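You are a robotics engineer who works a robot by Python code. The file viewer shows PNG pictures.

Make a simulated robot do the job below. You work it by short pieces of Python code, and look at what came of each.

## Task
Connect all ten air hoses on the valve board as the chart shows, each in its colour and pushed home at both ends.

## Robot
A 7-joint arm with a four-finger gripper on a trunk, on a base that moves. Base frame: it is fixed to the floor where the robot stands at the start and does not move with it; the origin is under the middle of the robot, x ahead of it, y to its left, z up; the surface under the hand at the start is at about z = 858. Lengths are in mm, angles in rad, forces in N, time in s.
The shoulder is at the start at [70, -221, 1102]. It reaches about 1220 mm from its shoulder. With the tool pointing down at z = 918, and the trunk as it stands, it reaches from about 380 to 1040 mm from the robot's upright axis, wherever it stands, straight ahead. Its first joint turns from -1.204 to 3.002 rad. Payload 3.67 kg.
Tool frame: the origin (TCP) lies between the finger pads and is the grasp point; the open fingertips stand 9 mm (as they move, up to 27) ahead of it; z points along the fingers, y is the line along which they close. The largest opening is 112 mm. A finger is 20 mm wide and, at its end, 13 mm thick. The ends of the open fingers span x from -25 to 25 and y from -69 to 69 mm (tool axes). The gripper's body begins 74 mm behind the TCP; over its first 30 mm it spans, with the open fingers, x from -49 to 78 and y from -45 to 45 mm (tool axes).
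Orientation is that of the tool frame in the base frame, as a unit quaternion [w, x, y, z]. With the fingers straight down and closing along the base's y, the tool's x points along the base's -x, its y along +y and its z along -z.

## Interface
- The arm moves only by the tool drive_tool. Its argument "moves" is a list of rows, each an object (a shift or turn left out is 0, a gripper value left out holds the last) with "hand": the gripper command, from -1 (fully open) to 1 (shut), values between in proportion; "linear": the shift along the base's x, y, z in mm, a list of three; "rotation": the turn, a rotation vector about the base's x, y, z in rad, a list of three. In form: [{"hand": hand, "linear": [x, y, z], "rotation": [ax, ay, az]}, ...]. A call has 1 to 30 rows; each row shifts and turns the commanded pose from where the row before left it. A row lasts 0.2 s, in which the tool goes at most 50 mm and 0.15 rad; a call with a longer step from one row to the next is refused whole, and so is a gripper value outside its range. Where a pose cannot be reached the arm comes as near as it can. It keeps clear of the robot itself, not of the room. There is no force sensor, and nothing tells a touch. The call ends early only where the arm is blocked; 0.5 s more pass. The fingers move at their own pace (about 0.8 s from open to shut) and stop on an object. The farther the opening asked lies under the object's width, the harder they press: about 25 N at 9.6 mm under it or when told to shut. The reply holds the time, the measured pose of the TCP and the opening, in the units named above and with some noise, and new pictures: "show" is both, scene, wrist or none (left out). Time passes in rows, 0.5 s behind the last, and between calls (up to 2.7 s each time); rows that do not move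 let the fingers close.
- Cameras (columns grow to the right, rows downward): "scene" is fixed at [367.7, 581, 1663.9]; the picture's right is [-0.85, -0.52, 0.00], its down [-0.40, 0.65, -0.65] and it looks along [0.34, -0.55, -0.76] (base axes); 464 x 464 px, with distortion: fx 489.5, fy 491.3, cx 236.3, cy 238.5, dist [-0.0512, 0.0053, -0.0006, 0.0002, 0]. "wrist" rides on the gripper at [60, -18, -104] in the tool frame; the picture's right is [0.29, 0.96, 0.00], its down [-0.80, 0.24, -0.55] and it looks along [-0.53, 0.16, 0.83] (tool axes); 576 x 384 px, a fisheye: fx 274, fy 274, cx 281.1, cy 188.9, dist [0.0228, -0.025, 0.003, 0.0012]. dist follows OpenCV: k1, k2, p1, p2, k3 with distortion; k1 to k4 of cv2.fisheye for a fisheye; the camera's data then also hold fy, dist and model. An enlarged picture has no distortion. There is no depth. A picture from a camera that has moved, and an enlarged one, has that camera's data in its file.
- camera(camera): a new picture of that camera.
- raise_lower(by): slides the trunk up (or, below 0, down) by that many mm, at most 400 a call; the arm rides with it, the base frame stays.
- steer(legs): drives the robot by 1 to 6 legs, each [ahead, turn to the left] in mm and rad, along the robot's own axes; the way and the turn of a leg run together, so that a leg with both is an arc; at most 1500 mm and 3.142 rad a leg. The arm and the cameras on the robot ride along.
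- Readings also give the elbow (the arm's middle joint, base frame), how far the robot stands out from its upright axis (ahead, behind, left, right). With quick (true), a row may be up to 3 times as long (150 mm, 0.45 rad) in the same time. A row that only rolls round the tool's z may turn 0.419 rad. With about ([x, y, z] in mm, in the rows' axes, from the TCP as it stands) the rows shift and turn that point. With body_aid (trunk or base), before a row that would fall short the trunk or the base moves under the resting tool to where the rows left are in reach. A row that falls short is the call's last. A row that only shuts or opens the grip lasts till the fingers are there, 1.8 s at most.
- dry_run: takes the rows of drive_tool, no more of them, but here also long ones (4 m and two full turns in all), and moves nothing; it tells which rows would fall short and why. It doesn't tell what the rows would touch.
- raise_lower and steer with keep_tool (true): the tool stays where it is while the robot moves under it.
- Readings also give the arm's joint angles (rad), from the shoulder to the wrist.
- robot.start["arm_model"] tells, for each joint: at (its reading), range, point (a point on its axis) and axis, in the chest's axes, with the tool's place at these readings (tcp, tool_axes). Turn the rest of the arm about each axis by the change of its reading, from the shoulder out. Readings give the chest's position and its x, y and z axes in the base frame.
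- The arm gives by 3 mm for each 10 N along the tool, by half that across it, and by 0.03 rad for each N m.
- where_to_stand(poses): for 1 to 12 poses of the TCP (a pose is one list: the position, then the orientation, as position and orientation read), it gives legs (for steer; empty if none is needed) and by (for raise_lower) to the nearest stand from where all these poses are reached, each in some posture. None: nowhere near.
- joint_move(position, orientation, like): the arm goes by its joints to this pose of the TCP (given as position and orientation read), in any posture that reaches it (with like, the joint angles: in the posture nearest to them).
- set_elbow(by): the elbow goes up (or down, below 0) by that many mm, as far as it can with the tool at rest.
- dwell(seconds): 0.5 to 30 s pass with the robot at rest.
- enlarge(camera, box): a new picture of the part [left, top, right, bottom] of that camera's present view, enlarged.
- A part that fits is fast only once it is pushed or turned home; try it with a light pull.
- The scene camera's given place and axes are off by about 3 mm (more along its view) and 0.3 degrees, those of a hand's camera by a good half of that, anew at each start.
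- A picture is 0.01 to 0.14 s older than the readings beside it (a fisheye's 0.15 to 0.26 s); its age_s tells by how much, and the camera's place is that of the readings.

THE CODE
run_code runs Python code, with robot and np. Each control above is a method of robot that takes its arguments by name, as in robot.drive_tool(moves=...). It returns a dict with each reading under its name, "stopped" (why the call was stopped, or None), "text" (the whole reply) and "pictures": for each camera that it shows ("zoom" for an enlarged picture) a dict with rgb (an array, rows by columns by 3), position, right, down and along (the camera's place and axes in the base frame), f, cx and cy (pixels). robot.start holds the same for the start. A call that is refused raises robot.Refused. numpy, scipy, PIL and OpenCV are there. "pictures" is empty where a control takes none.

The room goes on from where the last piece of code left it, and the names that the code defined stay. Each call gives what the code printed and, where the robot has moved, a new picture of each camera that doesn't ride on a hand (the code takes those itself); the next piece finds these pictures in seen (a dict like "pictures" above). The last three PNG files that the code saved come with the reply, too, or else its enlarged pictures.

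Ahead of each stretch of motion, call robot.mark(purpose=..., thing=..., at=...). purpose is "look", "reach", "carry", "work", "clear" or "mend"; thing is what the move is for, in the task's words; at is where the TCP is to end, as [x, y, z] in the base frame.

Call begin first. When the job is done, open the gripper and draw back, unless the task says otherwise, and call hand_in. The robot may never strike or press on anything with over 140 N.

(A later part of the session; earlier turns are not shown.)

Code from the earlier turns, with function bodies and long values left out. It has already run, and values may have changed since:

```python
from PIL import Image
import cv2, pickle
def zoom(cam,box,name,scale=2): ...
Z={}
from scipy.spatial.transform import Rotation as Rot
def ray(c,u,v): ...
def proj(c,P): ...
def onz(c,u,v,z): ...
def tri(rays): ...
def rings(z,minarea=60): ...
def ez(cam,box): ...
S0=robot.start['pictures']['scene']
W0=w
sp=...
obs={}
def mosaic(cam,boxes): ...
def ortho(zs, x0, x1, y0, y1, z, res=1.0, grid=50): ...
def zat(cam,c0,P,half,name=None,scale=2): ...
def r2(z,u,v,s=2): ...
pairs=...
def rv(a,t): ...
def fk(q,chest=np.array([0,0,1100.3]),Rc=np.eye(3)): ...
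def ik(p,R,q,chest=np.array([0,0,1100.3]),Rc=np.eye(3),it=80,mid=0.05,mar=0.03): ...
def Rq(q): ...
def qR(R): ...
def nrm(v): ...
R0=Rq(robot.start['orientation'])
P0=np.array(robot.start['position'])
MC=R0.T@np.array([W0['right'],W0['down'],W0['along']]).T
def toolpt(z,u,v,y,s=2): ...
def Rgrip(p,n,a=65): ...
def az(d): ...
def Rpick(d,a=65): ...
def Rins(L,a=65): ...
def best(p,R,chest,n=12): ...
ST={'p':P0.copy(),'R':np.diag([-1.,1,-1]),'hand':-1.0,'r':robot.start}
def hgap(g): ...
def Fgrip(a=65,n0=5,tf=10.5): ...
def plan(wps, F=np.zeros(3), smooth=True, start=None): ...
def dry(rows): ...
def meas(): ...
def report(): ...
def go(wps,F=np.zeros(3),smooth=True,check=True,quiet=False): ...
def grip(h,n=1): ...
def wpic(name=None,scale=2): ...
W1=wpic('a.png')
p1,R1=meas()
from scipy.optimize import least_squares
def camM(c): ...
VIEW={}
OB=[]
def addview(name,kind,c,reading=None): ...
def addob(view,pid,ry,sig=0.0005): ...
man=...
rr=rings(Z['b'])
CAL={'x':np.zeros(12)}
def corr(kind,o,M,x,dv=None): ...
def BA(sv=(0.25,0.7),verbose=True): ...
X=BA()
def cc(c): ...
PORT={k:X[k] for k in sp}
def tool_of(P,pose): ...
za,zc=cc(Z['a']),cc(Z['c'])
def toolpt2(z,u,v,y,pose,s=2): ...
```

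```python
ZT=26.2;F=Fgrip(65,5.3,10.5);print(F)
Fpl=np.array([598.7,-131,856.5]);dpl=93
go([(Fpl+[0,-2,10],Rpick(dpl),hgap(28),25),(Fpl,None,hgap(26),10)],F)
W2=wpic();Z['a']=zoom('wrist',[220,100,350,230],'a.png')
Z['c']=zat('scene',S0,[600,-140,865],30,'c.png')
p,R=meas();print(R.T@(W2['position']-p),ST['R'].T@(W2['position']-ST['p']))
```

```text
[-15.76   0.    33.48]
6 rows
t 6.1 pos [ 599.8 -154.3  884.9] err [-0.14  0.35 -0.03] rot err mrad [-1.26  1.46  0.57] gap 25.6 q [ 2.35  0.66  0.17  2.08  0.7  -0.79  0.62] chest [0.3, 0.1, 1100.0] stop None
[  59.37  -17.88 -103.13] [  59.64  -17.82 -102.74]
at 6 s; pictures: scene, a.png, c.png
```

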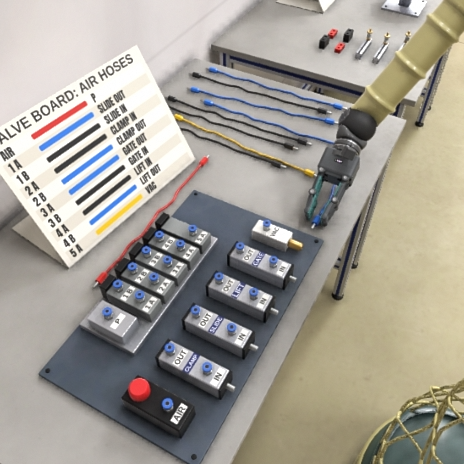

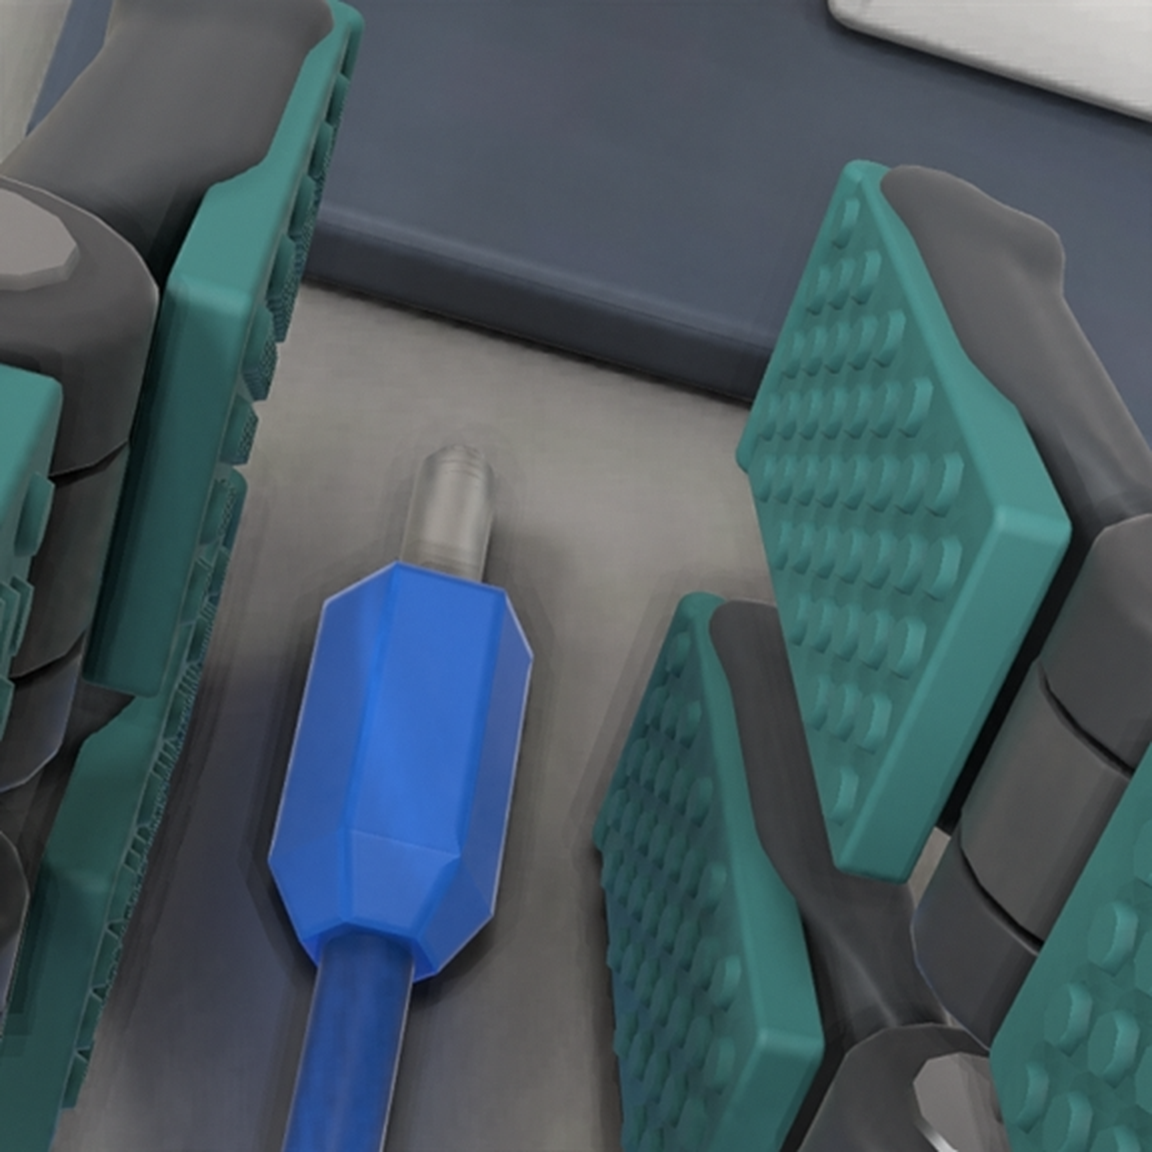

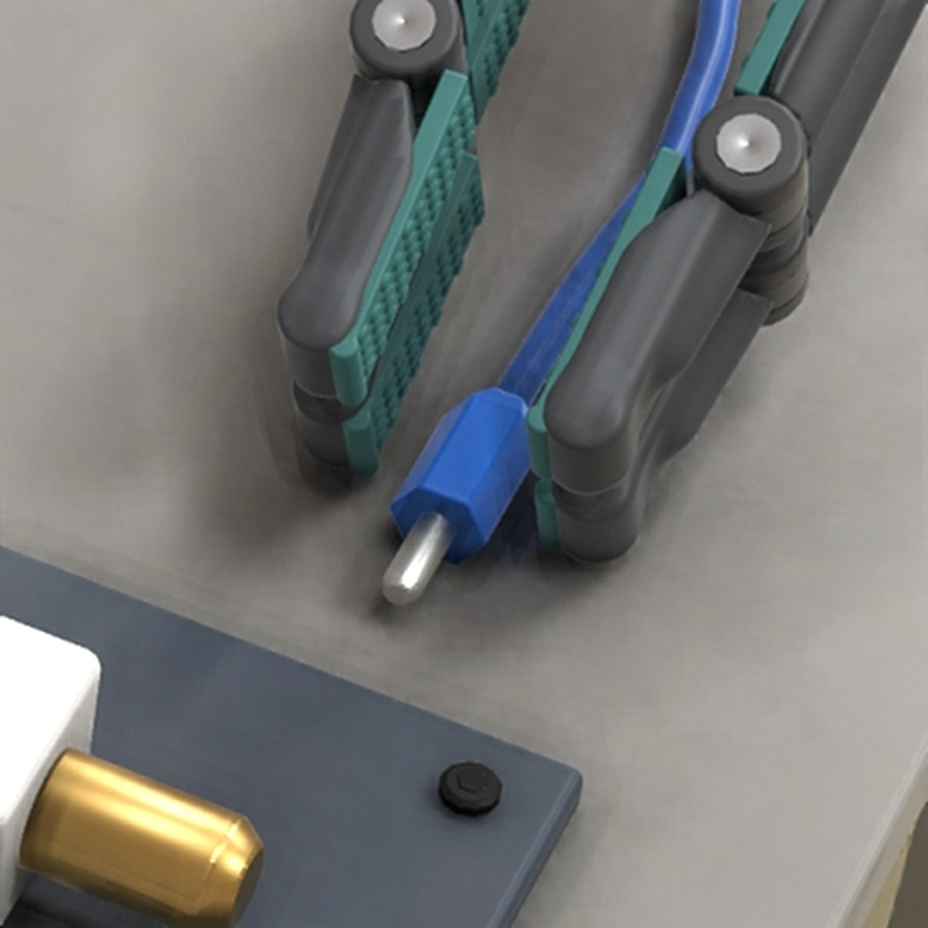

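```python
addview('W2','w',W2,meas())
for k,uv in {'ff+':(503,590),'ff-':(397,563),'fr+':(459,856),'fr-':(347,829),'s+':(532,658),'s-':(324,603)}.items(): addob('W2',k,r2(Z['a'],*uv),0.002)
grip(1)
W3=wpic();Z['a']=zoom('wrist',[220,100,350,230],'a.png')
Z['c']=zat('scene',S0,[600,-140,865],30,'c.png')
p,R=meas();print(R.T@(W3['position']-p),ST['R'].T@(W3['position']-ST['p']))
```

```text
t 6.7 pos [ 600.  -153.5  885.4] err [0.06 1.15 0.47] rot err mrad [-1.71  1.88  2.57] gap 15.5 q [ 2.35  0.66  0.17  2.08  0.7  -0.79  0.62] chest [0.2, 0.1, 1100.0] stop None
[  59.15  -18.04 -104.47] [  60.23  -17.54 -103.59]
at 7 s; pictures: scene, a.png, c.png
```

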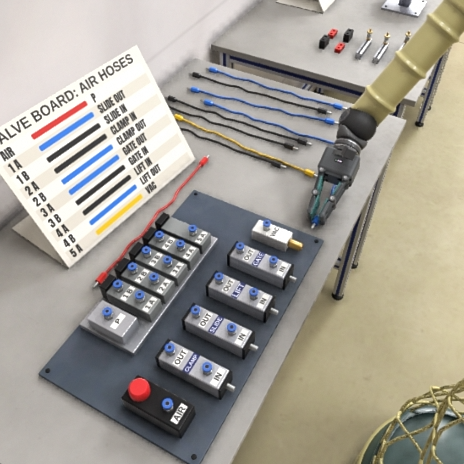

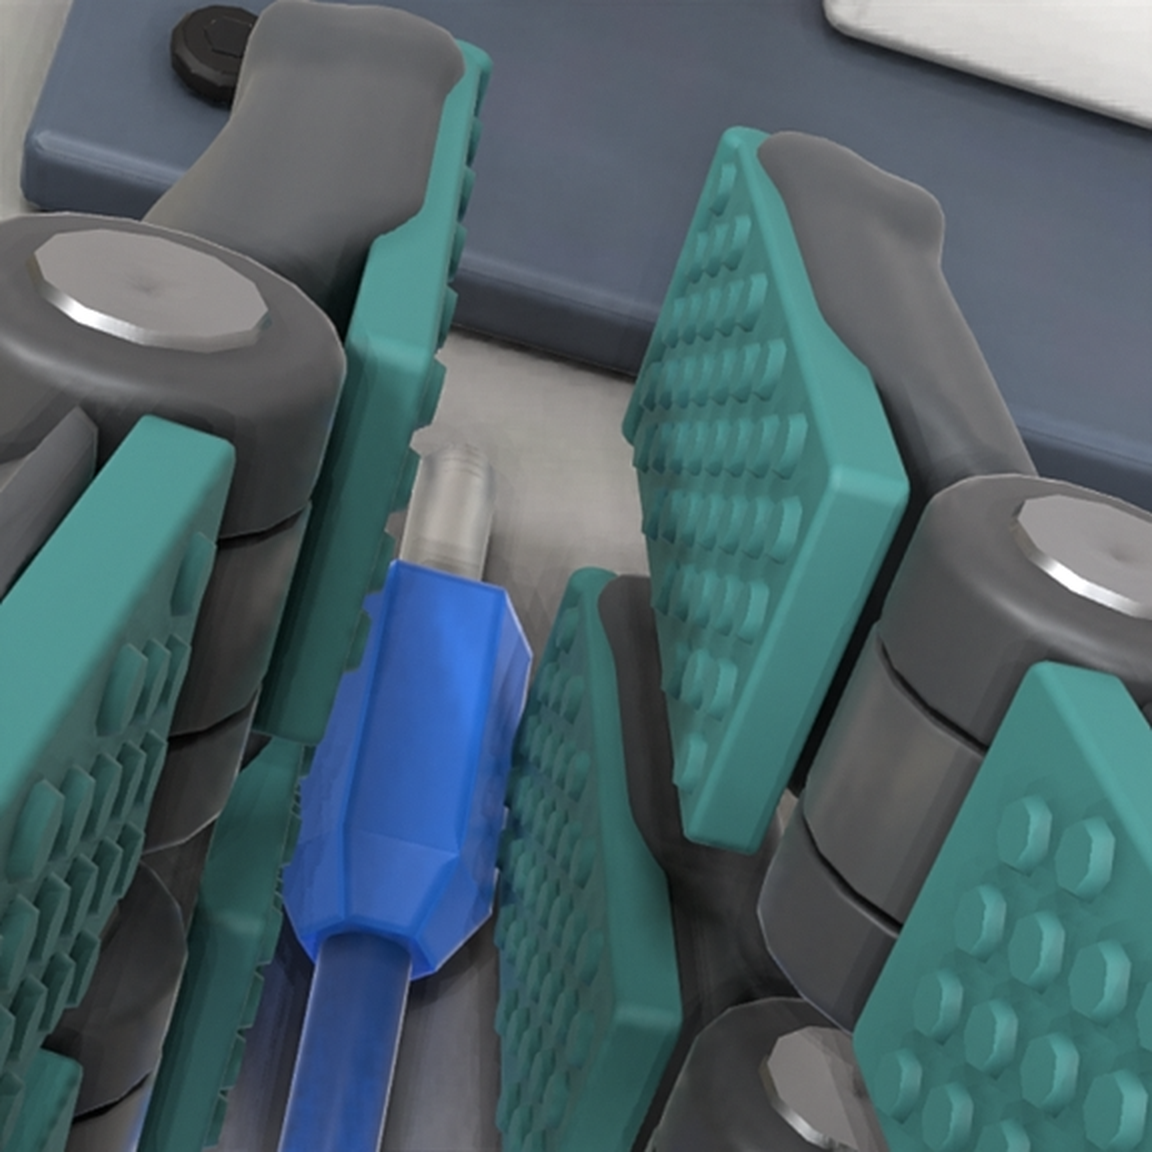

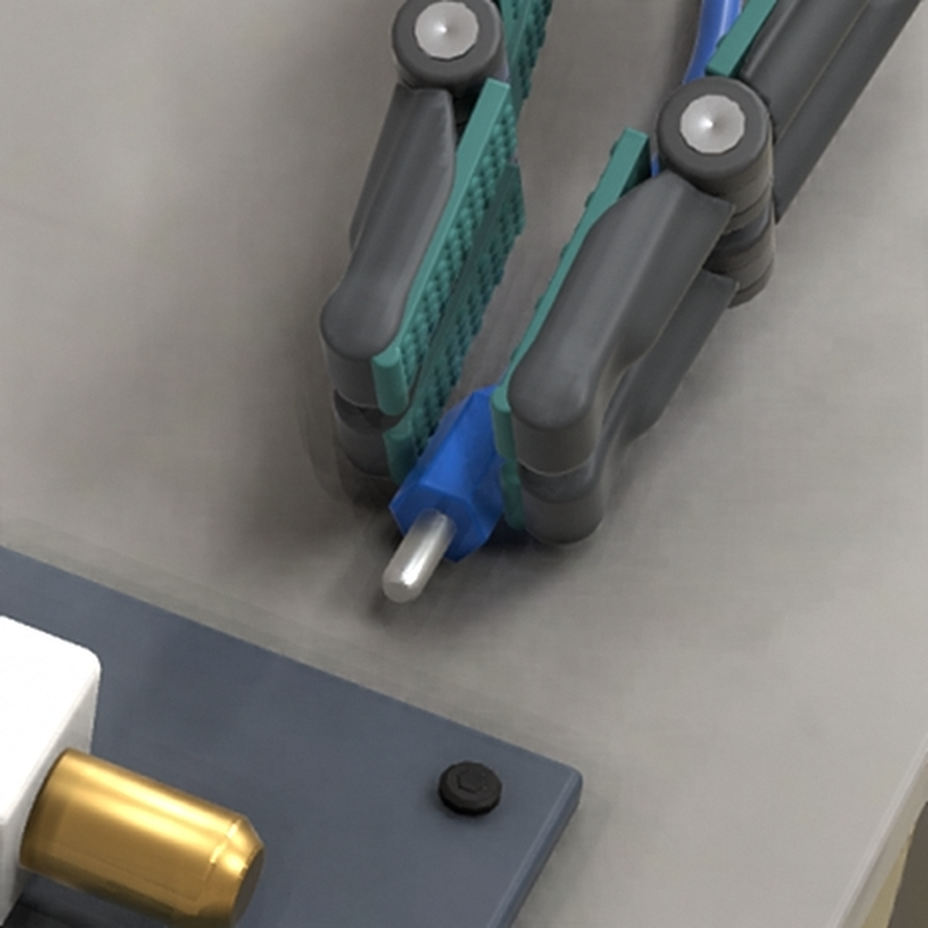

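```python
robot.mark(purpose='carry',thing='blue hose to GATE OUT',at=(PORT['GATE OUT']-Rins(90)@F).tolist())
go([(Fpl+[0,5,50],None,None,30),([660,-10,985],Rins(90),None,35)],F)
W4=wpic('b.png');Z['a']=zoom('wrist',[220,100,350,230],'a.png')
Z['c']=zoom('scene',[200,100,380,280],'c.png')
```

```text
16 rows
t 13.0 pos [ 660.2   19.2 1009.6] err [0.2  0.77 0.92] rot err mrad [2.98 3.07 0.77] gap 15.5 q [ 2.61 -0.22  0.49  1.78 -0.5  -1.09  2.4 ] chest [0.2, 0.6, 1100.4] stop None
at 13 s; pictures: scene, b.png, a.png, c.png
```

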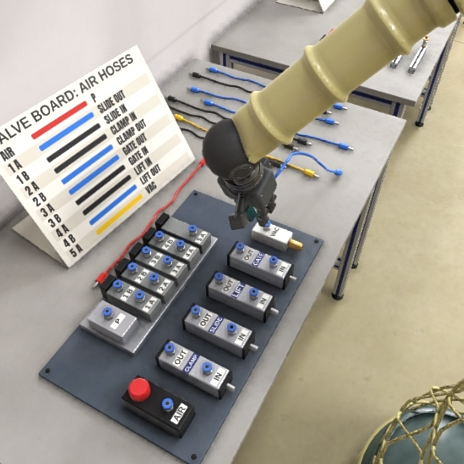

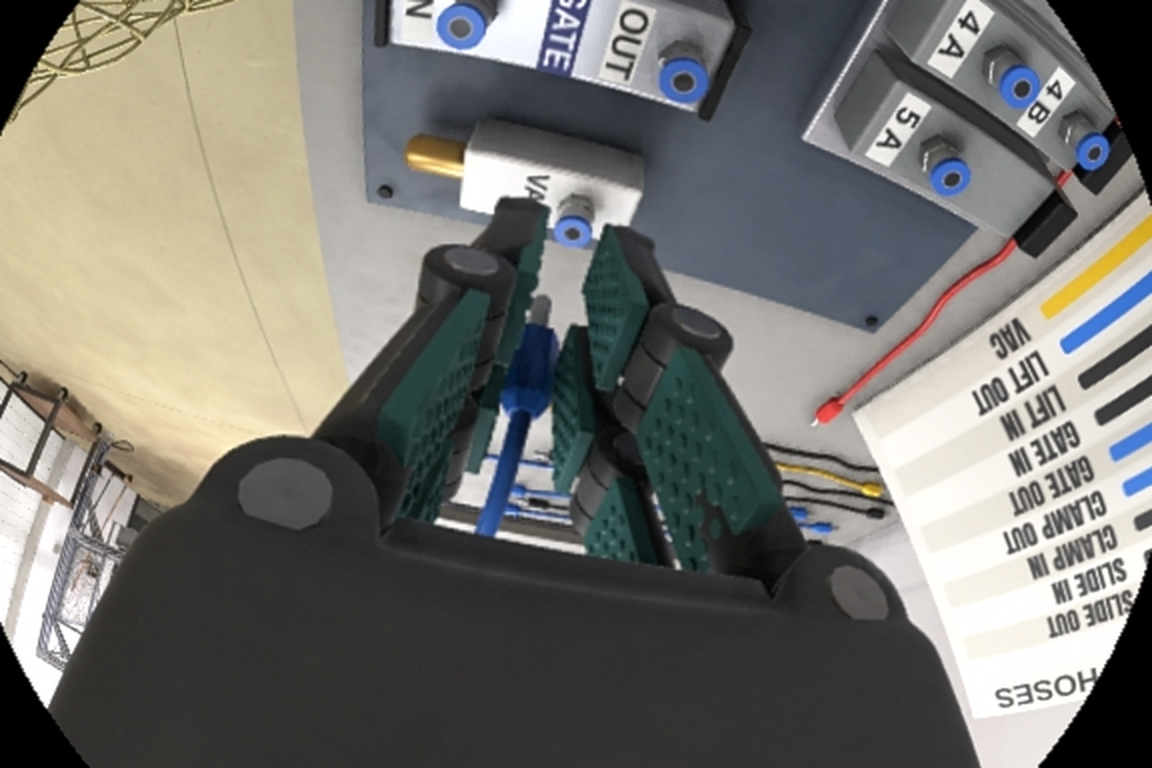

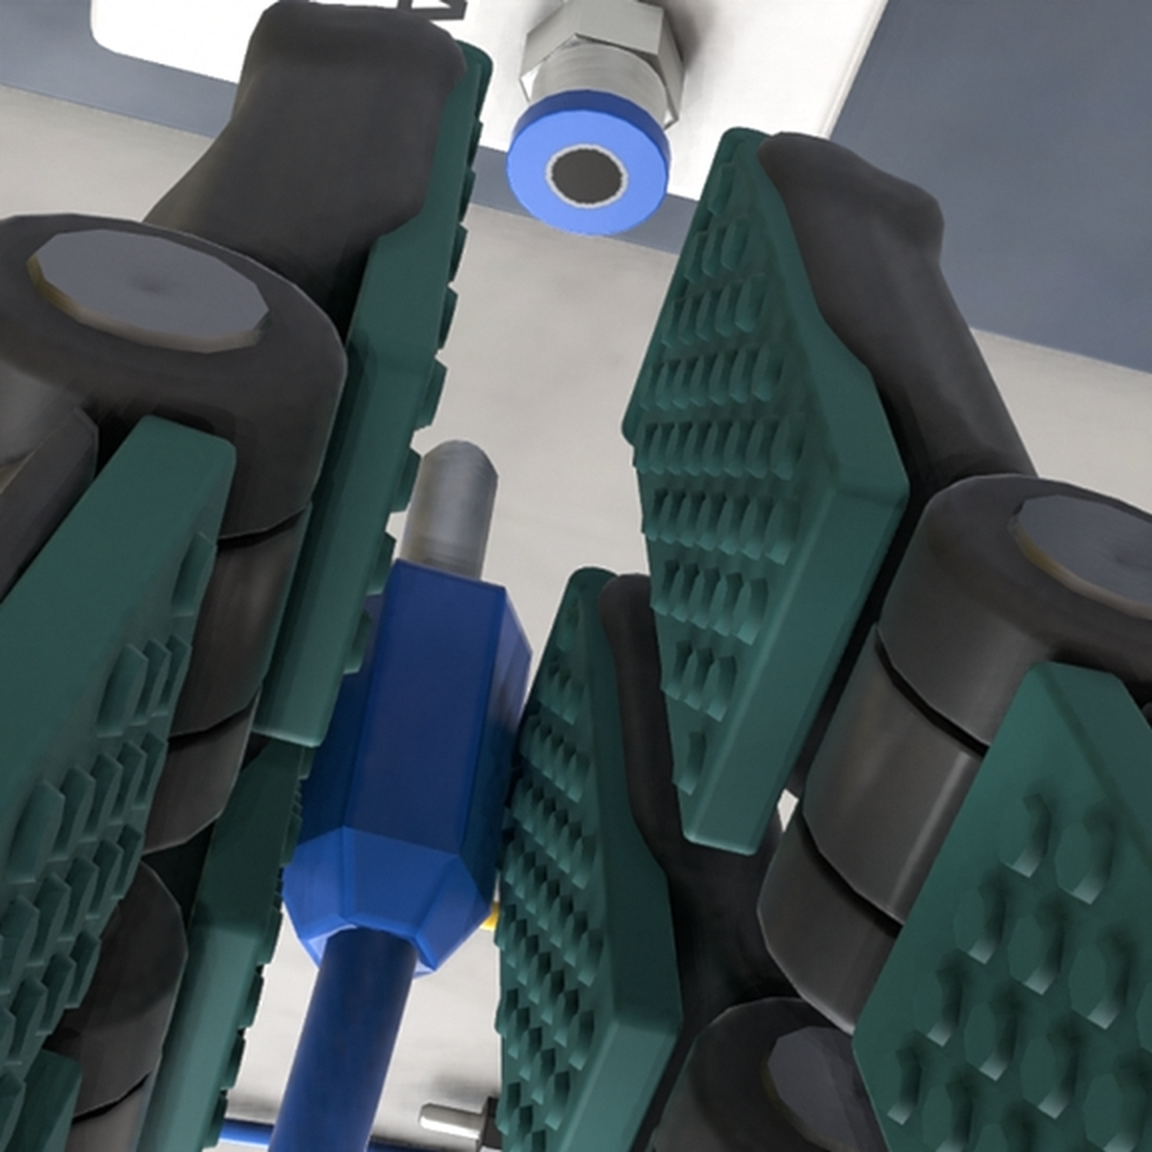

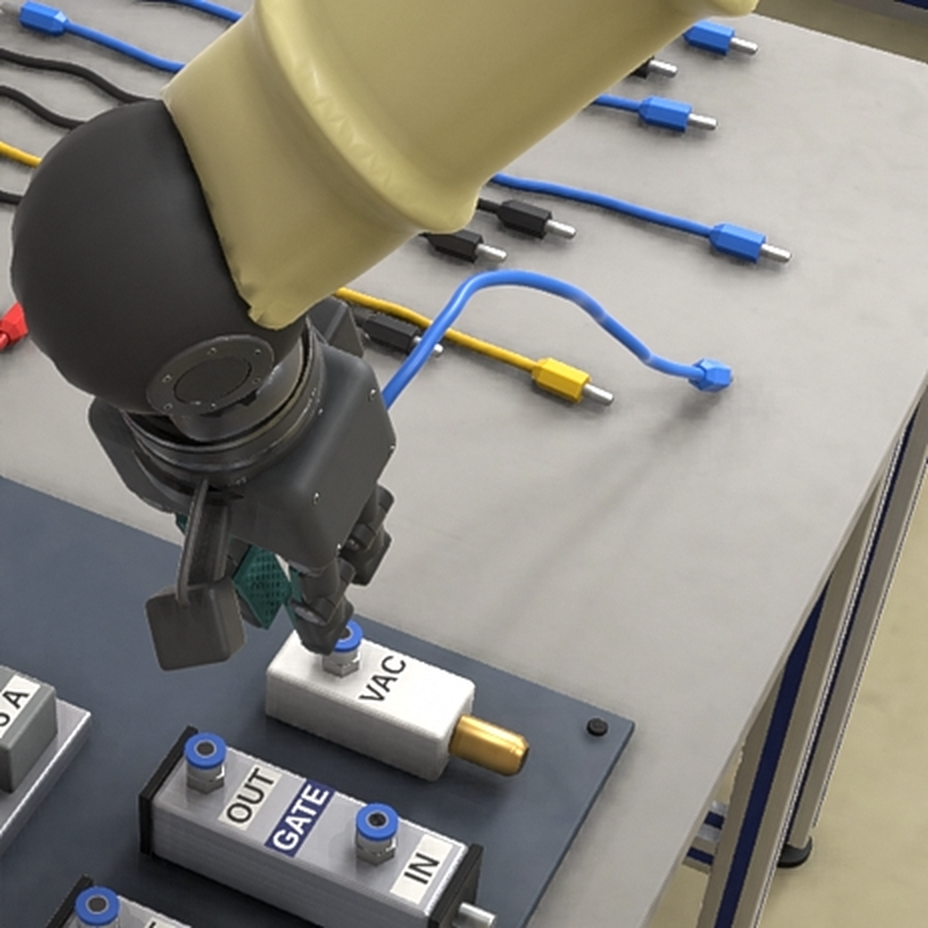

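```python
def portobs(view,c0,keys=None,half=40,maxd=12,verbose=True,sig=0.0006):
    c=cc(c0);got=[]
    for k in (keys or PORT):
        v=PORT[k]-c['position']
        if v@c['along']<0.3*np.linalg.norm(v): continue
        uv=proj(c,PORT[k])[0]
        if not(15<uv[0]<561 and 12<uv[1]<300): continue
        z=zat('wrist',c,PORT[k],half);zc=cc(z);pp=proj(zc,PORT[k])[0];rr=rings(z)
        if not rr: continue
        b=min(rr,key=lambda r:np.hypot(r[0]-pp[0],r[1]-pp[1]));o,d=ray(zc,b[0],b[1]);e=np.linalg.norm(np.cross(PORT[k]-o,d))
        if e<3.5: addob(view,k,ray(z,b[0],b[1]),sig);got.append((k,round(e,2)))
    if verbose: print(got)
def cmdcam(name,c):
    # note the stated camera place against the commanded pose
    MOUNT.append(np.r_[ST['R'].T@(np.array(c['position'])-ST['p']),Rot.from_matrix(MC0.T@ST['R'].T@camM(c)).as_rotvec()*1000])
MC0=camM({'right':MC[:,0],'down':MC[:,1],'along':MC[:,2]});MOUNT=[]
addview('W4','w',W4,meas());portobs('W4',W4);cmdcam('W4',W4);print(MOUNT)
X=BA(sv=(0.5,1.5))
for k,v in X.items(): print(k,v)
Image.fromarray(W4['rgb']).save('a.png')
```

```text
[('4B', np.float64(0.74)), ('4A', np.float64(0.71)), ('5A', np.float64(0.48)), ('VAC', np.float64(0.83)), ('GATE OUT', np.float64(0.72)), ('GATE IN', np.float64(1.23))]
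[array([  60.87,  -18.9 , -105.31,    5.25,    3.  ,   -3.76])]
cal [ 1.86 -0.33  2.8  -2.97  0.43 -0.04  3.2   2.13 -1.07  0.64 -0.95  1.02]
sd [1.3  1.55 2.72 1.61 1.38 1.61 0.69 0.6  0.82 1.43 1.22 1.65]
rms 0.2887986597801398
W0 [ 0.1  -0.03 -0.15  0.97 -0.31 -0.11]
W1 [ 0.32  0.45  0.24 -1.31  0.59  0.23]
W2 [-0.07 -0.21 -0.07  0.28 -0.06  0.01]
W4 [-0.09  0.01 -0.13  0.23 -0.55  0.23]
1A [777.18 245.35 920.15]
1B [826.97 248.12 920.14]
2A [779.73 199.66 920.13]
2B [829.38 202.25 920.08]
3A [782.16 153.8  919.91]
3B [832.08 156.5  919.9 ]
4A [784.64 108.06 919.97]
4B [834.41 110.76 919.93]
5A [787.09  62.21 919.97]
AIR [614.   381.4  916.55]
CLAMP IN [596.68 295.61 912.29]
CLAMP OUT [670.37 299.59 912.35]
GATE IN [610.42  41.69 912.18]
GATE OUT [684.09  45.69 912.14]
LIFT IN [605.88 126.36 912.26]
LIFT OUT [679.56 130.32 912.26]
P [803.95 303.81 920.25]
SLIDE IN [601.24 210.92 912.17]
SLIDE OUT [674.99 214.95 912.29]
VAC [670.76 -39.99 906.04]
corner [561.   -99.71 857.41]
ff+ [ 602.14 -132.06  862.46]
ff- [ 594.8  -132.6   862.43]
fr+ [ 603.25 -152.57  862.2 ]
fr- [ 596.12 -153.02  862.05]
s+ [ 605.98 -132.13  856.06]
s- [ 591.09 -132.68  855.88]
screw [572.47 -87.42 860.97]
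tip [ 597.76 -117.01  857.22]
at 13 s; pictures: a.png
```

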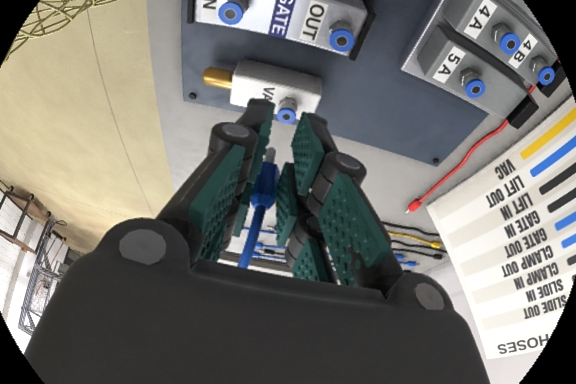

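```python
DIM=dict(R=7.5,L=20.5,C=5.5,r=4.3,sr=3.0,sl=15.0,ch=1.2)
def plug_samples(Fp,Rp,o,D=None,occ=None):
    # plug frame: z=axis toward tip, origin front face. returns pts,tangents (same frame as Fp), kind
    D=D or DIM;ol=Rp.T@(o-Fp);an=np.arange(6)*np.pi/3
    ring=lambda r,z:np.c_[r*np.cos(an),r*np.sin(an),np.full(6,z)]
    A,B,C=ring(D['R'],0),ring(D['R'],-D['L']),ring(D['r'],-D['L']-D['C'])
    planes=[(np.array([0,0,1.]),A[0]),(np.array([0,0,-1.]),C[0])];vs=[];vc=[]
    for i in range(6):
        j=(i+1)%6;n=nrm(np.cross(A[i]-B[i],A[j]-A[i]));n*=np.sign(n@(A[i]*[1,1,0]));planes.append((n,A[i]));vs.append(n@(ol-A[i])>0)
        n=nrm(np.cross(B[i]-C[i],B[j]-B[i]));n*=np.sign(n@(B[i]*[1,1,0]));planes.append((n,B[i]));vc.append(n@(ol-B[i])>0)
    vf=ol[2]>0;P=[];T=[];K=[]
    def seg(a,b,n,k):
        for s in np.linspace(.15,.85,n): P.append(a+(b-a)*s);T.append(nrm(b-a));K.append(k)
    for i in range(6):
        j=(i+1)%6
        if vs[i] or vs[i-1]: seg(A[i],B[i],9,0)
        if vs[i] or vf: seg(A[i],A[j],5,1)
        if vs[i] or vc[i]: seg(B[i],B[j],5,2)
        if vc[i]!=vc[i-1]: seg(B[i],C[i],3,3)
    u=nrm(ol*[1,1,0]);v=np.cross([0,0,1],u);ez_=np.array([0,0,1.]);n0=len(P)
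    zc=D['sl']-D['ch']
    for sg in (1,-1): seg(sg*v*D['sr'],sg*v*D['sr']+ez_*(zc+1),12,4)
    sg=1 if ol[2]<D['sl'] else -1
    for t in np.linspace(-.7,.7,7):
        rr=D['sr']-D['ch']*.7;P.append(sg*u*rr*np.cos(t)*(1 if abs(nrm(ol)[2])<0 else 1)*(-1 if False else 1)+v*rr*np.sin(t)+ez_*D['sl']);T.append(-sg*u*np.sin(t)+v*np.cos(t));K.append(5)
    P=np.array(P);T=np.array(T);K=np.array(K);keep=np.ones(len(P),bool)
    N=np.array([p[0] for p in planes]);dd=np.array([p[0]@p[1] for p in planes])
    for i in range(n0,len(P)):
        d=ol-P[i];den=N@d;num=dd-N@P[i]
        t=num/np.where(abs(den)<1e-9,1e-9,den);t0=t[den<0].max(initial=0);t1=t[den>0].min(initial=1)
        if t0<t1: keep[i]=False
    P=Fp+P@Rp.T;T=T@Rp.T
    if occ is not None: keep&=~occ(P,o)
    return P,T,K,keep
def finger_occ(pose,gap,m=0.6):
    p,R=pose;g=gap/2
    boxes=[(np.array([x0-m,min(s*(g-m),s*(g+15)),-30]),np.array([x0+20+m,max(s*(g-m),s*(g+15)),ZT+m])) for x0 in(-25,5) for s in(1,-1)]
    def f(P,o):
        P=(P-p)@R;o=R.T@(o-p);d=o-P;out=np.zeros(len(P),bool)
        for lo,hi in boxes:
            t0=(lo-P)/d;t1=(hi-P)/d;a=np.minimum(t0,t1).max(1);b=np.maximum(t0,t1).min(1);out|=(a<b)&(b>0)&(a<1)
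        return out
    return f
def frame(p,x):
    p=nrm(p);x=np.array(x,float);x=nrm(x-p*(x@p));return np.c_[x,np.cross(p,x),p]
def fitplug(cams,Fp,Rp,occ=None,sp=(3,3,3),sr=(.15,.15,.5),ks=(14,9,6,4,3,2.5),fitdim=False,prior=None):
    F0,R0_=Fp.copy(),Rp.copy();x=np.zeros(6+(7 if fitdim else 0));keys=list(DIM)
    ims=[cv2.GaussianBlur(np.sqrt(c['rgb'].astype(np.float32)+4)*16,(0,0),0.9) for c in cams]
    def st(x): return F0+R0_@x[:3],R0_@Rot.from_rotvec([x[3],x[4],0]).as_matrix()@rv([0,0,1],x[5]),({k:DIM[k]+x[6+i] for i,k in enumerate(keys)} if fitdim else DIM)
    pr=np.r_[sp,sr,[1e-3,1,1,1,.5,1,.5] if fitdim else []]
    for k in ks:
        Fc,Rc_,D=st(x);J=[];r=[];W=[]
        for c,im in zip(cams,ims):
            P,T,K,keep=plug_samples(Fc,Rc_,c['position'],D,occ)
            uv=proj(c,P);t=proj(c,P+T*.2)-uv;t/=np.linalg.norm(t,axis=1)[:,None]+1e-9;n=np.c_[-t[:,1],t[:,0]]
            sc=c['f']/np.linalg.norm(Fc-c['position']);kk=max(2,k*min(1,sc/7))
            s=np.arange(-kk-1,kk+1.01,.25);pr_=0
            for a in(-1.5,0,1.5):
                q=(uv+a*t)[:,None,:]+s[None,:,None]*n[:,None,:]
                pr_=pr_+cv2.remap(im,q[...,0].astype(np.float32),q[...,1].astype(np.float32),cv2.INTER_CUBIC,borderMode=cv2.BORDER_REPLICATE)/3
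            g=np.linalg.norm(pr_[:,4:]-pr_[:,:-4],axis=2);s2=s[2:-2]
            loc=(g>=np.roll(g,1,1))&(g>=np.roll(g,-1,1));loc[:,[0,-1]]=False
            sco=np.minimum(g,12)**.7*np.exp(-.5*(s2/(kk*.7))**2)*loc+1e-3*g*loc;j=sco.argmax(1);gm=g[np.arange(len(j)),j]
            ok=keep&(sco.max(1)>0)&(gm>1.5)
            Ps=P-Fc;Jc=[]
            for i in range(len(x)):
                dx=x.copy();h=1e-3;dx[i]+=h;F2,R2,D2=st(dx)
                P2=plug_samples(F2,R2,c['position'],D2)[0] if i>=5 else F2+Ps@Rc_@R2.T
                if len(P2)!=len(P): P2=F2+Ps@Rc_@R2.T
                Jc.append(((proj(c,P2)-uv)*n).sum(1)/h)
            J.append(np.array(Jc).T[ok]);r.append(s2[j][ok]);W.append(np.minimum(gm[ok],8)/8*np.where(K[ok]==5,.5,1))
        J=np.vstack(J);r=np.concatenate(r);W=np.concatenate(W);dx=np.zeros(len(x))
        for it in range(6):
            e=r-J@dx;w_=W/(1+(e/max(.7,k/4))**2)/max(.8,k/4)**2
            H=J.T@(J*w_[:,None])+np.diag(1/pr**2);dx=np.linalg.solve(H,J.T@(w_*r)-x/pr**2)
        x=x+dx
    Fc,Rc_,D=st(x);e=r-J@dx
    return Fc,Rc_,dict(n=len(e),inl=int((abs(e)<1).sum()),sd=np.sqrt(np.diag(np.linalg.inv(H))),D=D,x=x)
def overlay(c,Fp,Rp,name,occ=None,D=None,scale=2,extra=[]):
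    im=np.array(Image.fromarray(c['rgb']).resize((c['rgb'].shape[1]*scale,c['rgb'].shape[0]*scale),Image.LANCZOS))
    P,T,K,keep=plug_samples(Fp,Rp,c['position'],D,occ)
    for u,v in proj(c,P[keep]): cv2.circle(im,(int(round(((u+.5)*scale-.5)*8)),int(round(((v+.5)*scale-.5)*8))),12,(255,0,255),-1,cv2.LINE_AA,3)
    for P in extra:
        u,v=proj(c,P)[0];cv2.drawMarker(im,(int(round((u+.5)*scale-.5)),int(round((v+.5)*scale-.5))),(0,255,0),cv2.MARKER_CROSS,14,1)
    if name: Image.fromarray(im).save(name)
    return im
MG={'o':np.array([60,-18.5,-104.]),'M':camM({'right':[0.29,0.957,0],'down':[-0.7975,0.2405,-0.5535],'along':[-0.53,0.16,0.833]})}
def incam(c,pose=None):
    # the wrist picture with its camera placed by the mount, in the tool frame (or by a pose, in the base frame)
    o,M=corr('w',MG['o'],MG['M'],CAL['x'])
    if pose is not None: o=pose[0]+pose[1]@o;M=pose[1]@M
    d=dict(c);d.update(position=o,right=M[:,0],down=M[:,1],along=M[:,2]);return d
I3=(np.zeros(3),np.eye(3))
zt=ez('wrist',[220,125,316,221]);zt=incam(zt);print(zt['position'])
pa=np.array([np.cos(np.radians(65)),0,np.sin(np.radians(65))])
occ=finger_occ(I3,15.5)
Fh,Rh,info=fitplug([zt],F.copy(),frame(pa,[0,1,0]),occ,fitdim=True)
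print(Fh,Rh[:,2],np.degrees(np.arctan2(Rh[2,2],Rh[0,2])),info);overlay(zt,Fh,Rh,'a.png',occ,info['D']);
```

```text
[  59.8   -15.09 -106.07]
[-17.61   0.12  32.24] [0.31 0.02 0.95] 71.72456383643262 {'n': 33, 'inl': 30, 'sd': array([0.32, 1.92, 1.44, 0.03, 0.01, 0.01, 0.  , 0.51, 0.93, 0.41, 0.1 , 0.7 , 0.46]), 'D': {'R': np.float64(7.500000742127623), 'L': np.float64(19.7367476242808), 'C': np.float64(5.824785894727505), 'r': np.float64(5.087439875921161), 'sr': np.float64(2.838318701815774), 'sl': np.float64(15.572904973669363), 'ch': np.float64(1.0335687815046153)}, 'x': array([ 0.12,  1.15, -1.9 , -0.12,  0.02,  0.02,  0.  , -0.76,  0.32,  0.79, -0.16,  0.57, -0.17])}
at 13 s; pictures: a.png
```

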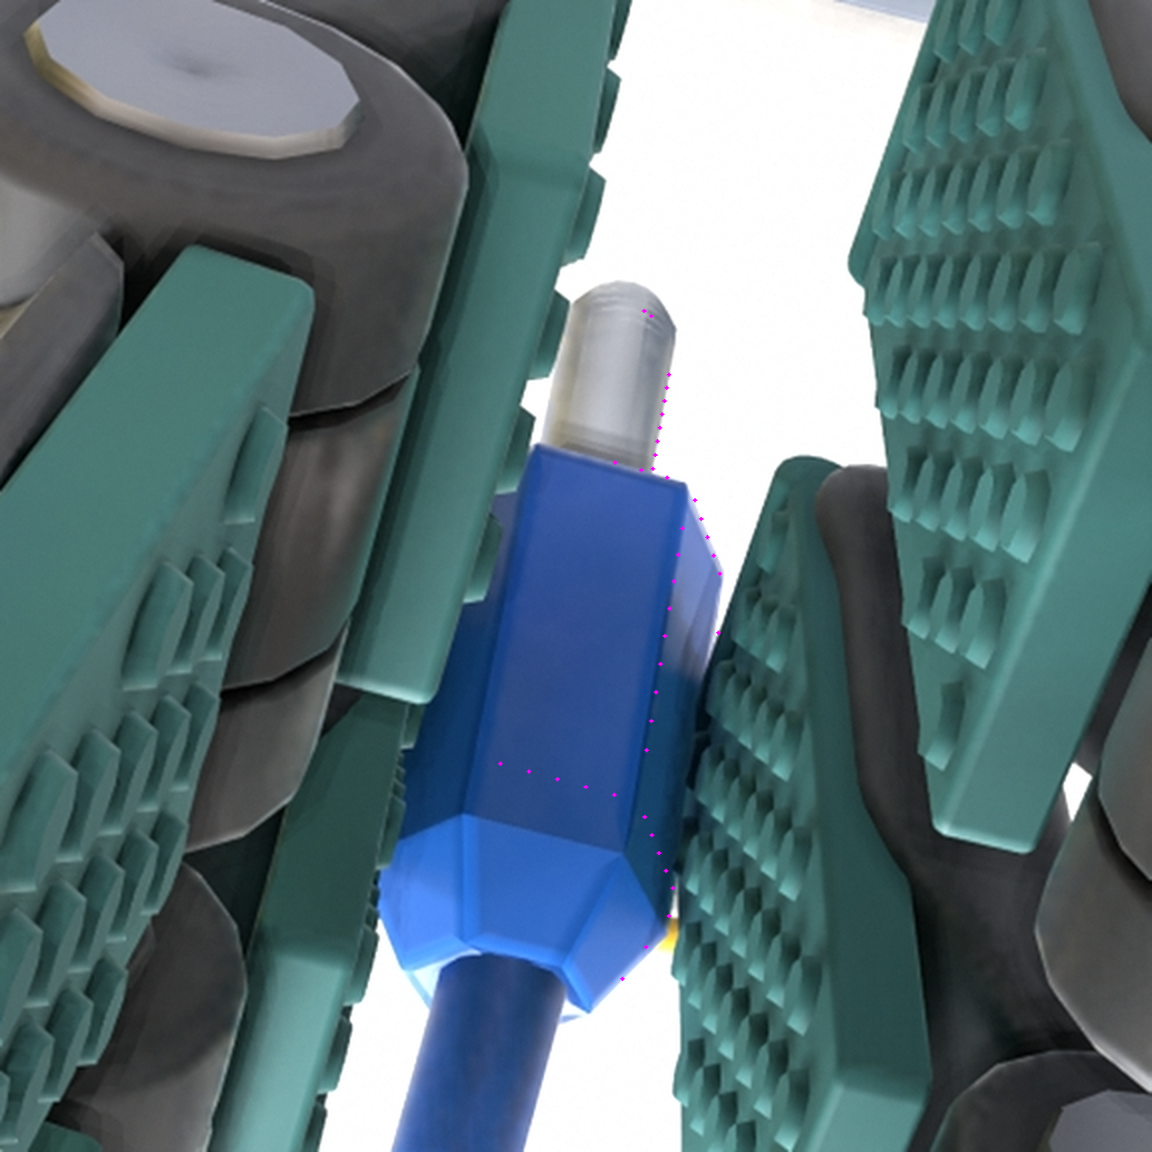

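```python
o2,M2=corr('w',VIEW['W2']['o'],VIEW['W2']['M'],CAL['x'],CAL['dv']['W2']);om,Mm=corr('w',MG['o'],MG['M'],CAL['x'])
tt={k:om+Mm@M2.T@(X[k]-o2) for k in ['tip','ff+','ff-','fr+','fr-','s+','s-']}
for k,v in tt.items(): print(k,v)
print('F',(tt['s+']+tt['s-'])/2, 'nominal',F)
def mpt(k,D=None):
    # corners: A front ring, B rear ring, C cone end; index 0..5; T tip-face centre
    D=D or DIM
    if k=='T': return np.array([0,0,D['sl']])
    if k=='F': return np.zeros(3)
    if k=='E': return np.array([0,0,-D['L']-D['C']])
    a=int(k[1])*np.pi/3;r,z={'A':(D['R'],0),'B':(D['R'],-D['L']),'C':(D['r'],-D['L']-D['C'])}[k[0]]
    return np.array([r*np.cos(a),r*np.sin(a),z])
def pnp(obsl,Fp,Rp,sp=(3,3,3),sr=(.15,.15,.5),free=()):
    def st(x):
        D=dict(DIM)
        for i,k in enumerate(free): D[k]=DIM[k]+x[6+i]
        return Fp+Rp@x[:3],Rp@Rot.from_rotvec([x[3],x[4],0]).as_matrix()@rv([0,0,1],x[5]),D
    def res(x):
        f,R,D=st(x);o=[]
        for c,pts in obsl:
            for k,uv in pts.items(): o+=list(((proj(c,f+R@mpt(k,D))[0]+.5)*2-.5-np.array(uv))/2.)
        return np.r_[o,x[:6]/np.r_[sp,sr],x[6:]/1.5]
    s=least_squares(res,np.zeros(6+len(free)),loss='soft_l1',f_scale=1.5)
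    f,R,D=st(s.x);n=sum(len(p) for c,p in obsl)*2
    return f,R,dict(rms=round(float(np.sqrt((res(s.x)[:n]**2).mean())*2),2),sd=np.sqrt(np.diag(np.linalg.inv(s.jac.T@s.jac))),D={k:round(float(D[k]),2) for k in free})
Rn=frame(pa,[0,1,0]);print([(k,((proj(zt,F+Rn@mpt(k))[0]+.5)*2).round()) for k in['A0','A1','A2','A3','A4','A5','B4','B5','T']])
pts={'A0':(723,574),'A5':(685,484),'A4':(538,445),'B5':(621,852),'B4':(466,814),'B0':(671,931),'C5':(565,963),'C4':(470,948),'C0':(587,1010),'C3':(410,971)}
Fh,Rh,info=pnp([(zt,pts)],F.copy(),Rn,sp=(1,1,1),sr=(.02,.03,.5),free=('L','C','r','R'))
print(Fh,Rh[:,2],np.degrees(np.arctan2(Rh[2,2],Rh[0,2])),info)
```

```text
tip [-9.08  0.07 44.42]
ff+ [-10.75   3.6   28.37]
ff- [-10.87  -3.76  28.27]
fr+ [-19.65   3.6    9.85]
fr- [-19.84  -3.55   9.87]
s+ [-16.66   7.47  30.8 ]
s- [-16.77  -7.43  31.15]
F [-16.72   0.02  30.98] nominal [-15.76   0.    33.48]
[('A0', array([734., 542.])), ('A1', array([632., 593.])), ('A2', array([491., 556.])), ('A3', array([443., 465.])), ('A4', array([544., 408.])), ('A5', array([695., 448.])), ('B4', array([473., 767.])), ('B5', array([636., 807.])), ('T', array([632., 276.]))]
[-17.15   0.11  32.52] [ 0.43 -0.    0.9 ] 64.65323628175123 {'rms': 1.73, 'sd': array([0.16, 1.07, 0.78, 0.01, 0.  , 0.01, 0.25, 0.1 , 0.08, 0.1 ]), 'D': {'L': 20.73, 'C': 4.96, 'r': 4.17, 'R': 7.28}}
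at 13 s; pictures: none, as the robot has not moved
```

```python
DIM.update(R=7.4,L=20.7,C=5.0,r=4.2,sl=15.0)
PORT={k:X[k] for k in sp}
Fh=np.array([-16.8,0.05,31.6])
UP=np.array([0,0,1.])
go([(PORT['GATE OUT']+UP*45,Rins(90),None,30),(PORT['GATE OUT']+UP*23,None,None,15)],Fh)
W5=wpic('b.png');cmdcam('W5',W5);print(MOUNT[-1])
zt=ez('wrist',[220,105,316,201]);Image.fromarray(zt['rgb']).resize((1152,1152),Image.LANCZOS).save('a.png')
Z['c']=zoom('scene',[200,140,340,280],'c.png')
print(rings(zt))
```

```text
7 rows
t 14.9 pos [683.4  73.3 957.4] err [-0.64 -0.97  0.72] rot err mrad [2.98 0.31 1.38] gap 15.5 q [ 2.46 -0.24  0.56  1.66 -0.6  -1.13  2.53] chest [0.2, 0.6, 1099.9] stop None
[  58.96  -19.54 -104.09    5.08    4.23   -2.51]
[]
at 15 s; pictures: scene, b.png, a.png, c.png
```

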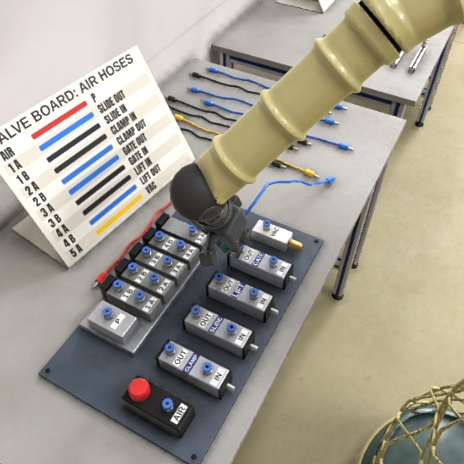

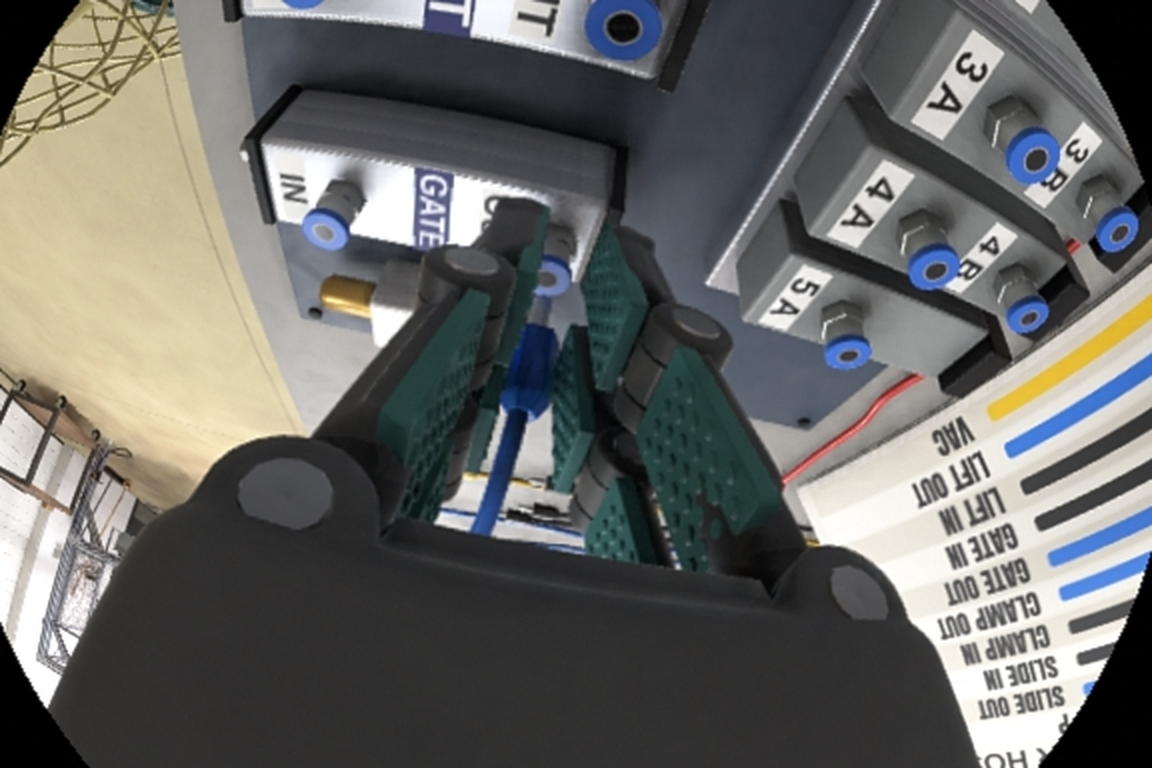

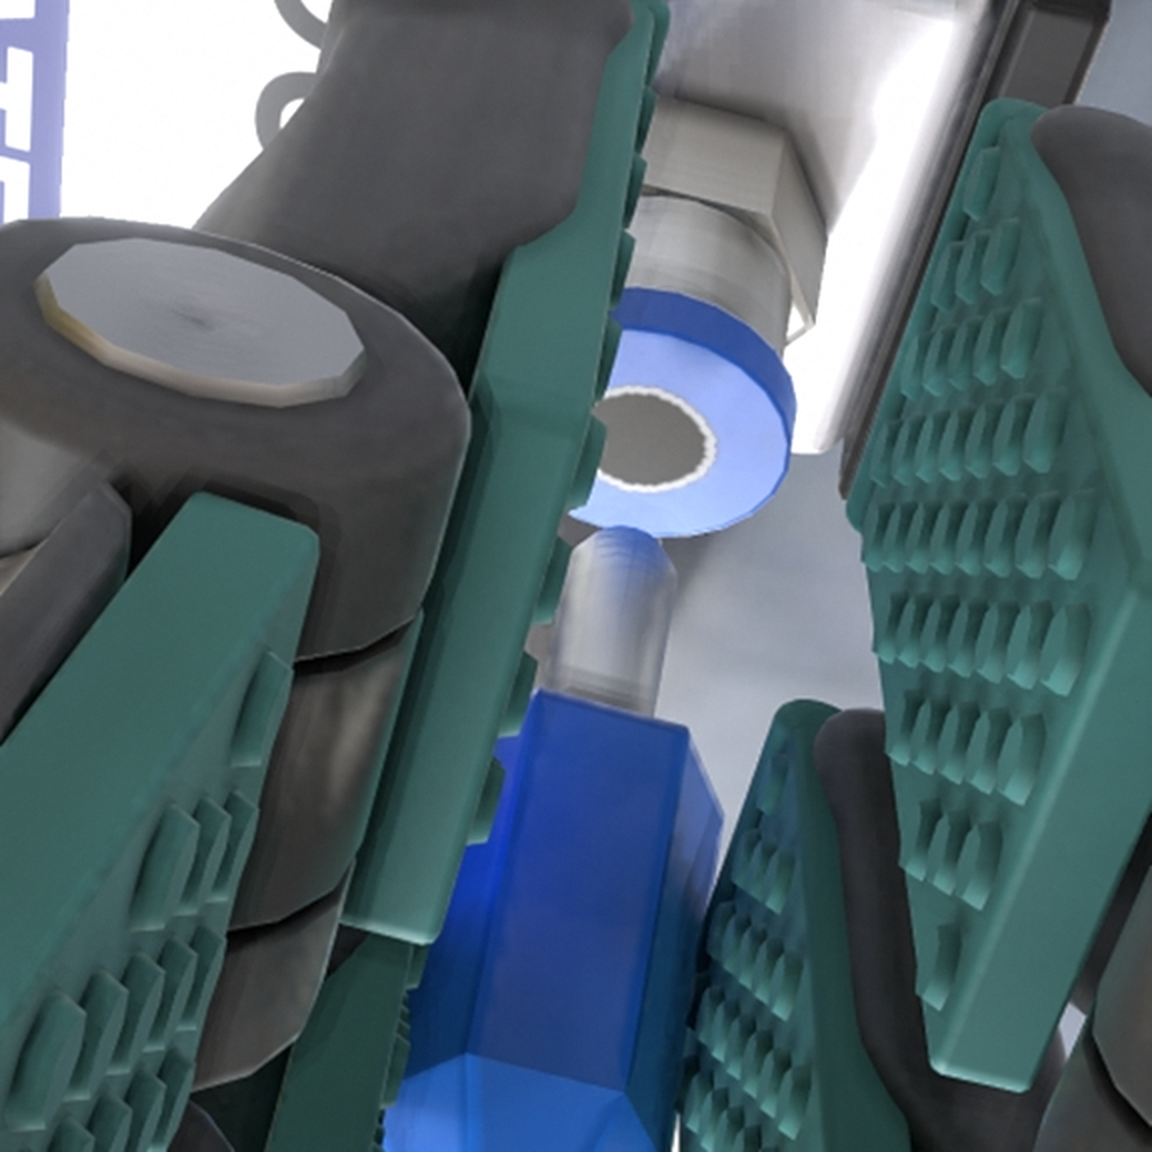

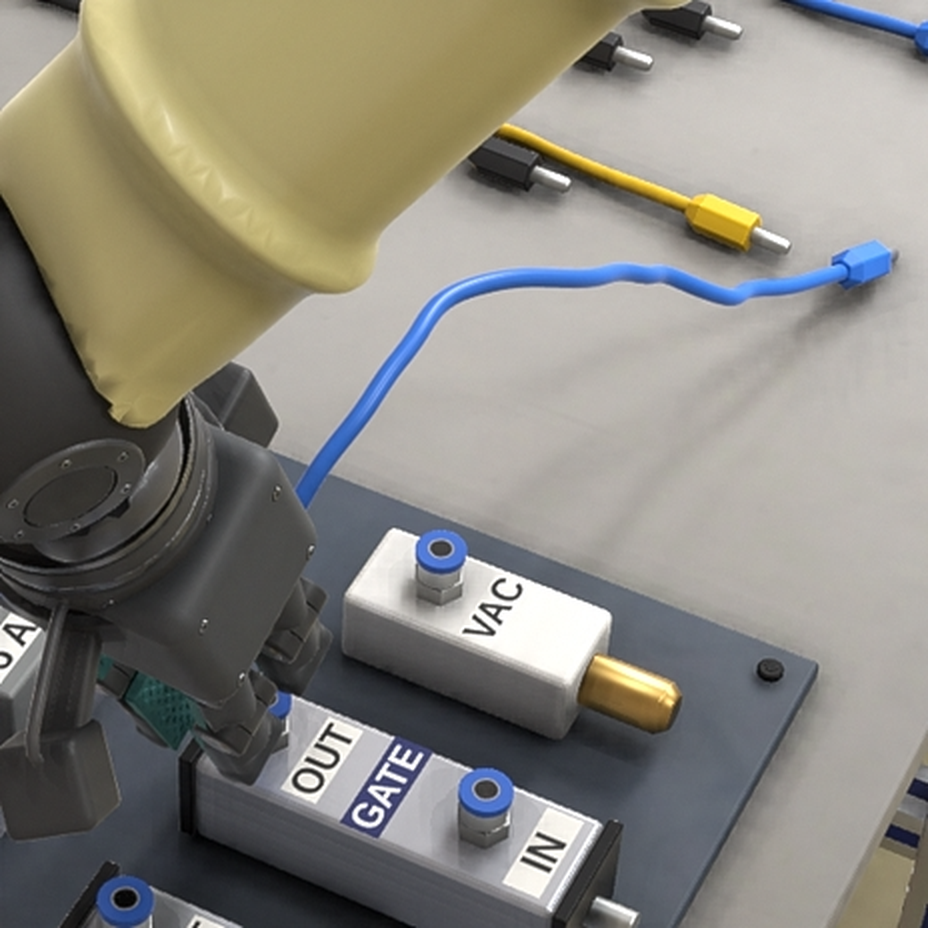

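```python
addview('W5','w',W5,meas());portobs('W5',W5,half=48)
addob('W5','GATE OUT',r2(zt,645,438),0.0008)
X=BA(sv=(0.5,1.5));PORT={k:X[k] for k in sp}
def toolpose(view):
    o,M=corr('w',VIEW[view]['o'],VIEW[view]['M'],CAL['x'],CAL['dv'][view]);om,Mm=corr('w',MG['o'],MG['M'],CAL['x'])
    R=M@Mm.T;return o-R@om,R
p,R=toolpose('W5');print(p-ST['p'],Rot.from_matrix(R@ST['R'].T).as_rotvec()*1000)
zt2=incam(zt);off=243
pts={'A0':(723,817),'A5':(686,727),'A4':(538,688),'B5':(622,1090),'B4':(468,1054)}
o2,M2=corr('w',VIEW['W2']['o'],VIEW['W2']['M'],CAL['x'],CAL['dv']['W2']);om,Mm=corr('w',MG['o'],MG['M'],CAL['x'])
Fb=om+Mm@M2.T@((X['s+']+X['s-'])/2-o2);print(Fb)
Fh,Rh,info=pnp([(zt2,pts)],Fb,Rn,sp=(.5,.5,.5),sr=(.02,.03,.5));print(Fh,Rh[:,2],info)
tip=p+R@(Fh+Rh[:,2]*15);print('tip-port',tip-PORT['GATE OUT'],'axis',R@Rh[:,2])
for k in PORT: print(k,PORT[k])
```

```text
[('3B', np.float64(0.46)), ('3A', np.float64(0.66)), ('4B', np.float64(0.73)), ('4A', np.float64(0.91)), ('5A', np.float64(0.96)), ('GATE IN', np.float64(0.73)), ('LIFT OUT', np.float64(1.16))]
cal [ 2.59  0.08  3.36 -2.5  -0.08 -0.96  3.48  2.09 -1.16  0.59 -1.26 -0.17]
sd [1.27 1.48 2.48 1.53 1.32 1.44 0.63 0.51 0.75 1.37 1.13 1.39]
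rms 0.2915486015153153
W0 [ 0.04 -0.14 -0.09  1.15 -0.08 -0.27]
W1 [ 0.23  0.41  0.26 -1.24  0.51  0.17]
W2 [-0.17 -0.24 -0.08  0.32 -0.19  0.01]
W4 [-0.33  0.14 -0.13  0.09 -0.74  0.28]
W5 [ 0.52  0.04 -0.08 -0.13  0.04 -0.25]
[-0.12 -0.42  0.23] [ 3.18 -0.56  3.91]
[-16.5    0.18  30.76]
[-16.37  -0.02  31.18] [ 0.42 -0.    0.91] {'rms': 1.59, 'sd': array([0.1 , 0.39, 0.3 , 0.01, 0.01, 0.01]), 'D': {}}
tip-port [0.03 0.32 8.24] axis [-0.    0.01 -1.  ]
P [803.29 303.71 920.41]
1B [826.37 248.08 920.3 ]
1A [776.62 245.25 920.3 ]
2B [828.82 202.25 920.27]
2A [779.23 199.61 920.31]
3B [831.6  156.6  920.09]
3A [781.72 153.81 920.11]
4B [833.94 110.8  920.19]
4A [784.19 108.05 920.25]
5A [786.72  62.27 920.2 ]
VAC [670.64 -40.   906.25]
GATE OUT [683.96  45.67 912.23]
GATE IN [610.26  41.59 912.31]
LIFT OUT [679.12 130.21 912.49]
LIFT IN [605.61 126.19 912.41]
SLIDE OUT [674.56 214.77 912.43]
SLIDE IN [600.88 210.67 912.29]
CLAMP OUT [669.85 299.32 912.45]
CLAMP IN [596.23 295.28 912.38]
AIR [613.45 381.01 916.6 ]
at 15 s; pictures: 122_zoom.png, 123_zoom.png, 124_zoom.png
```

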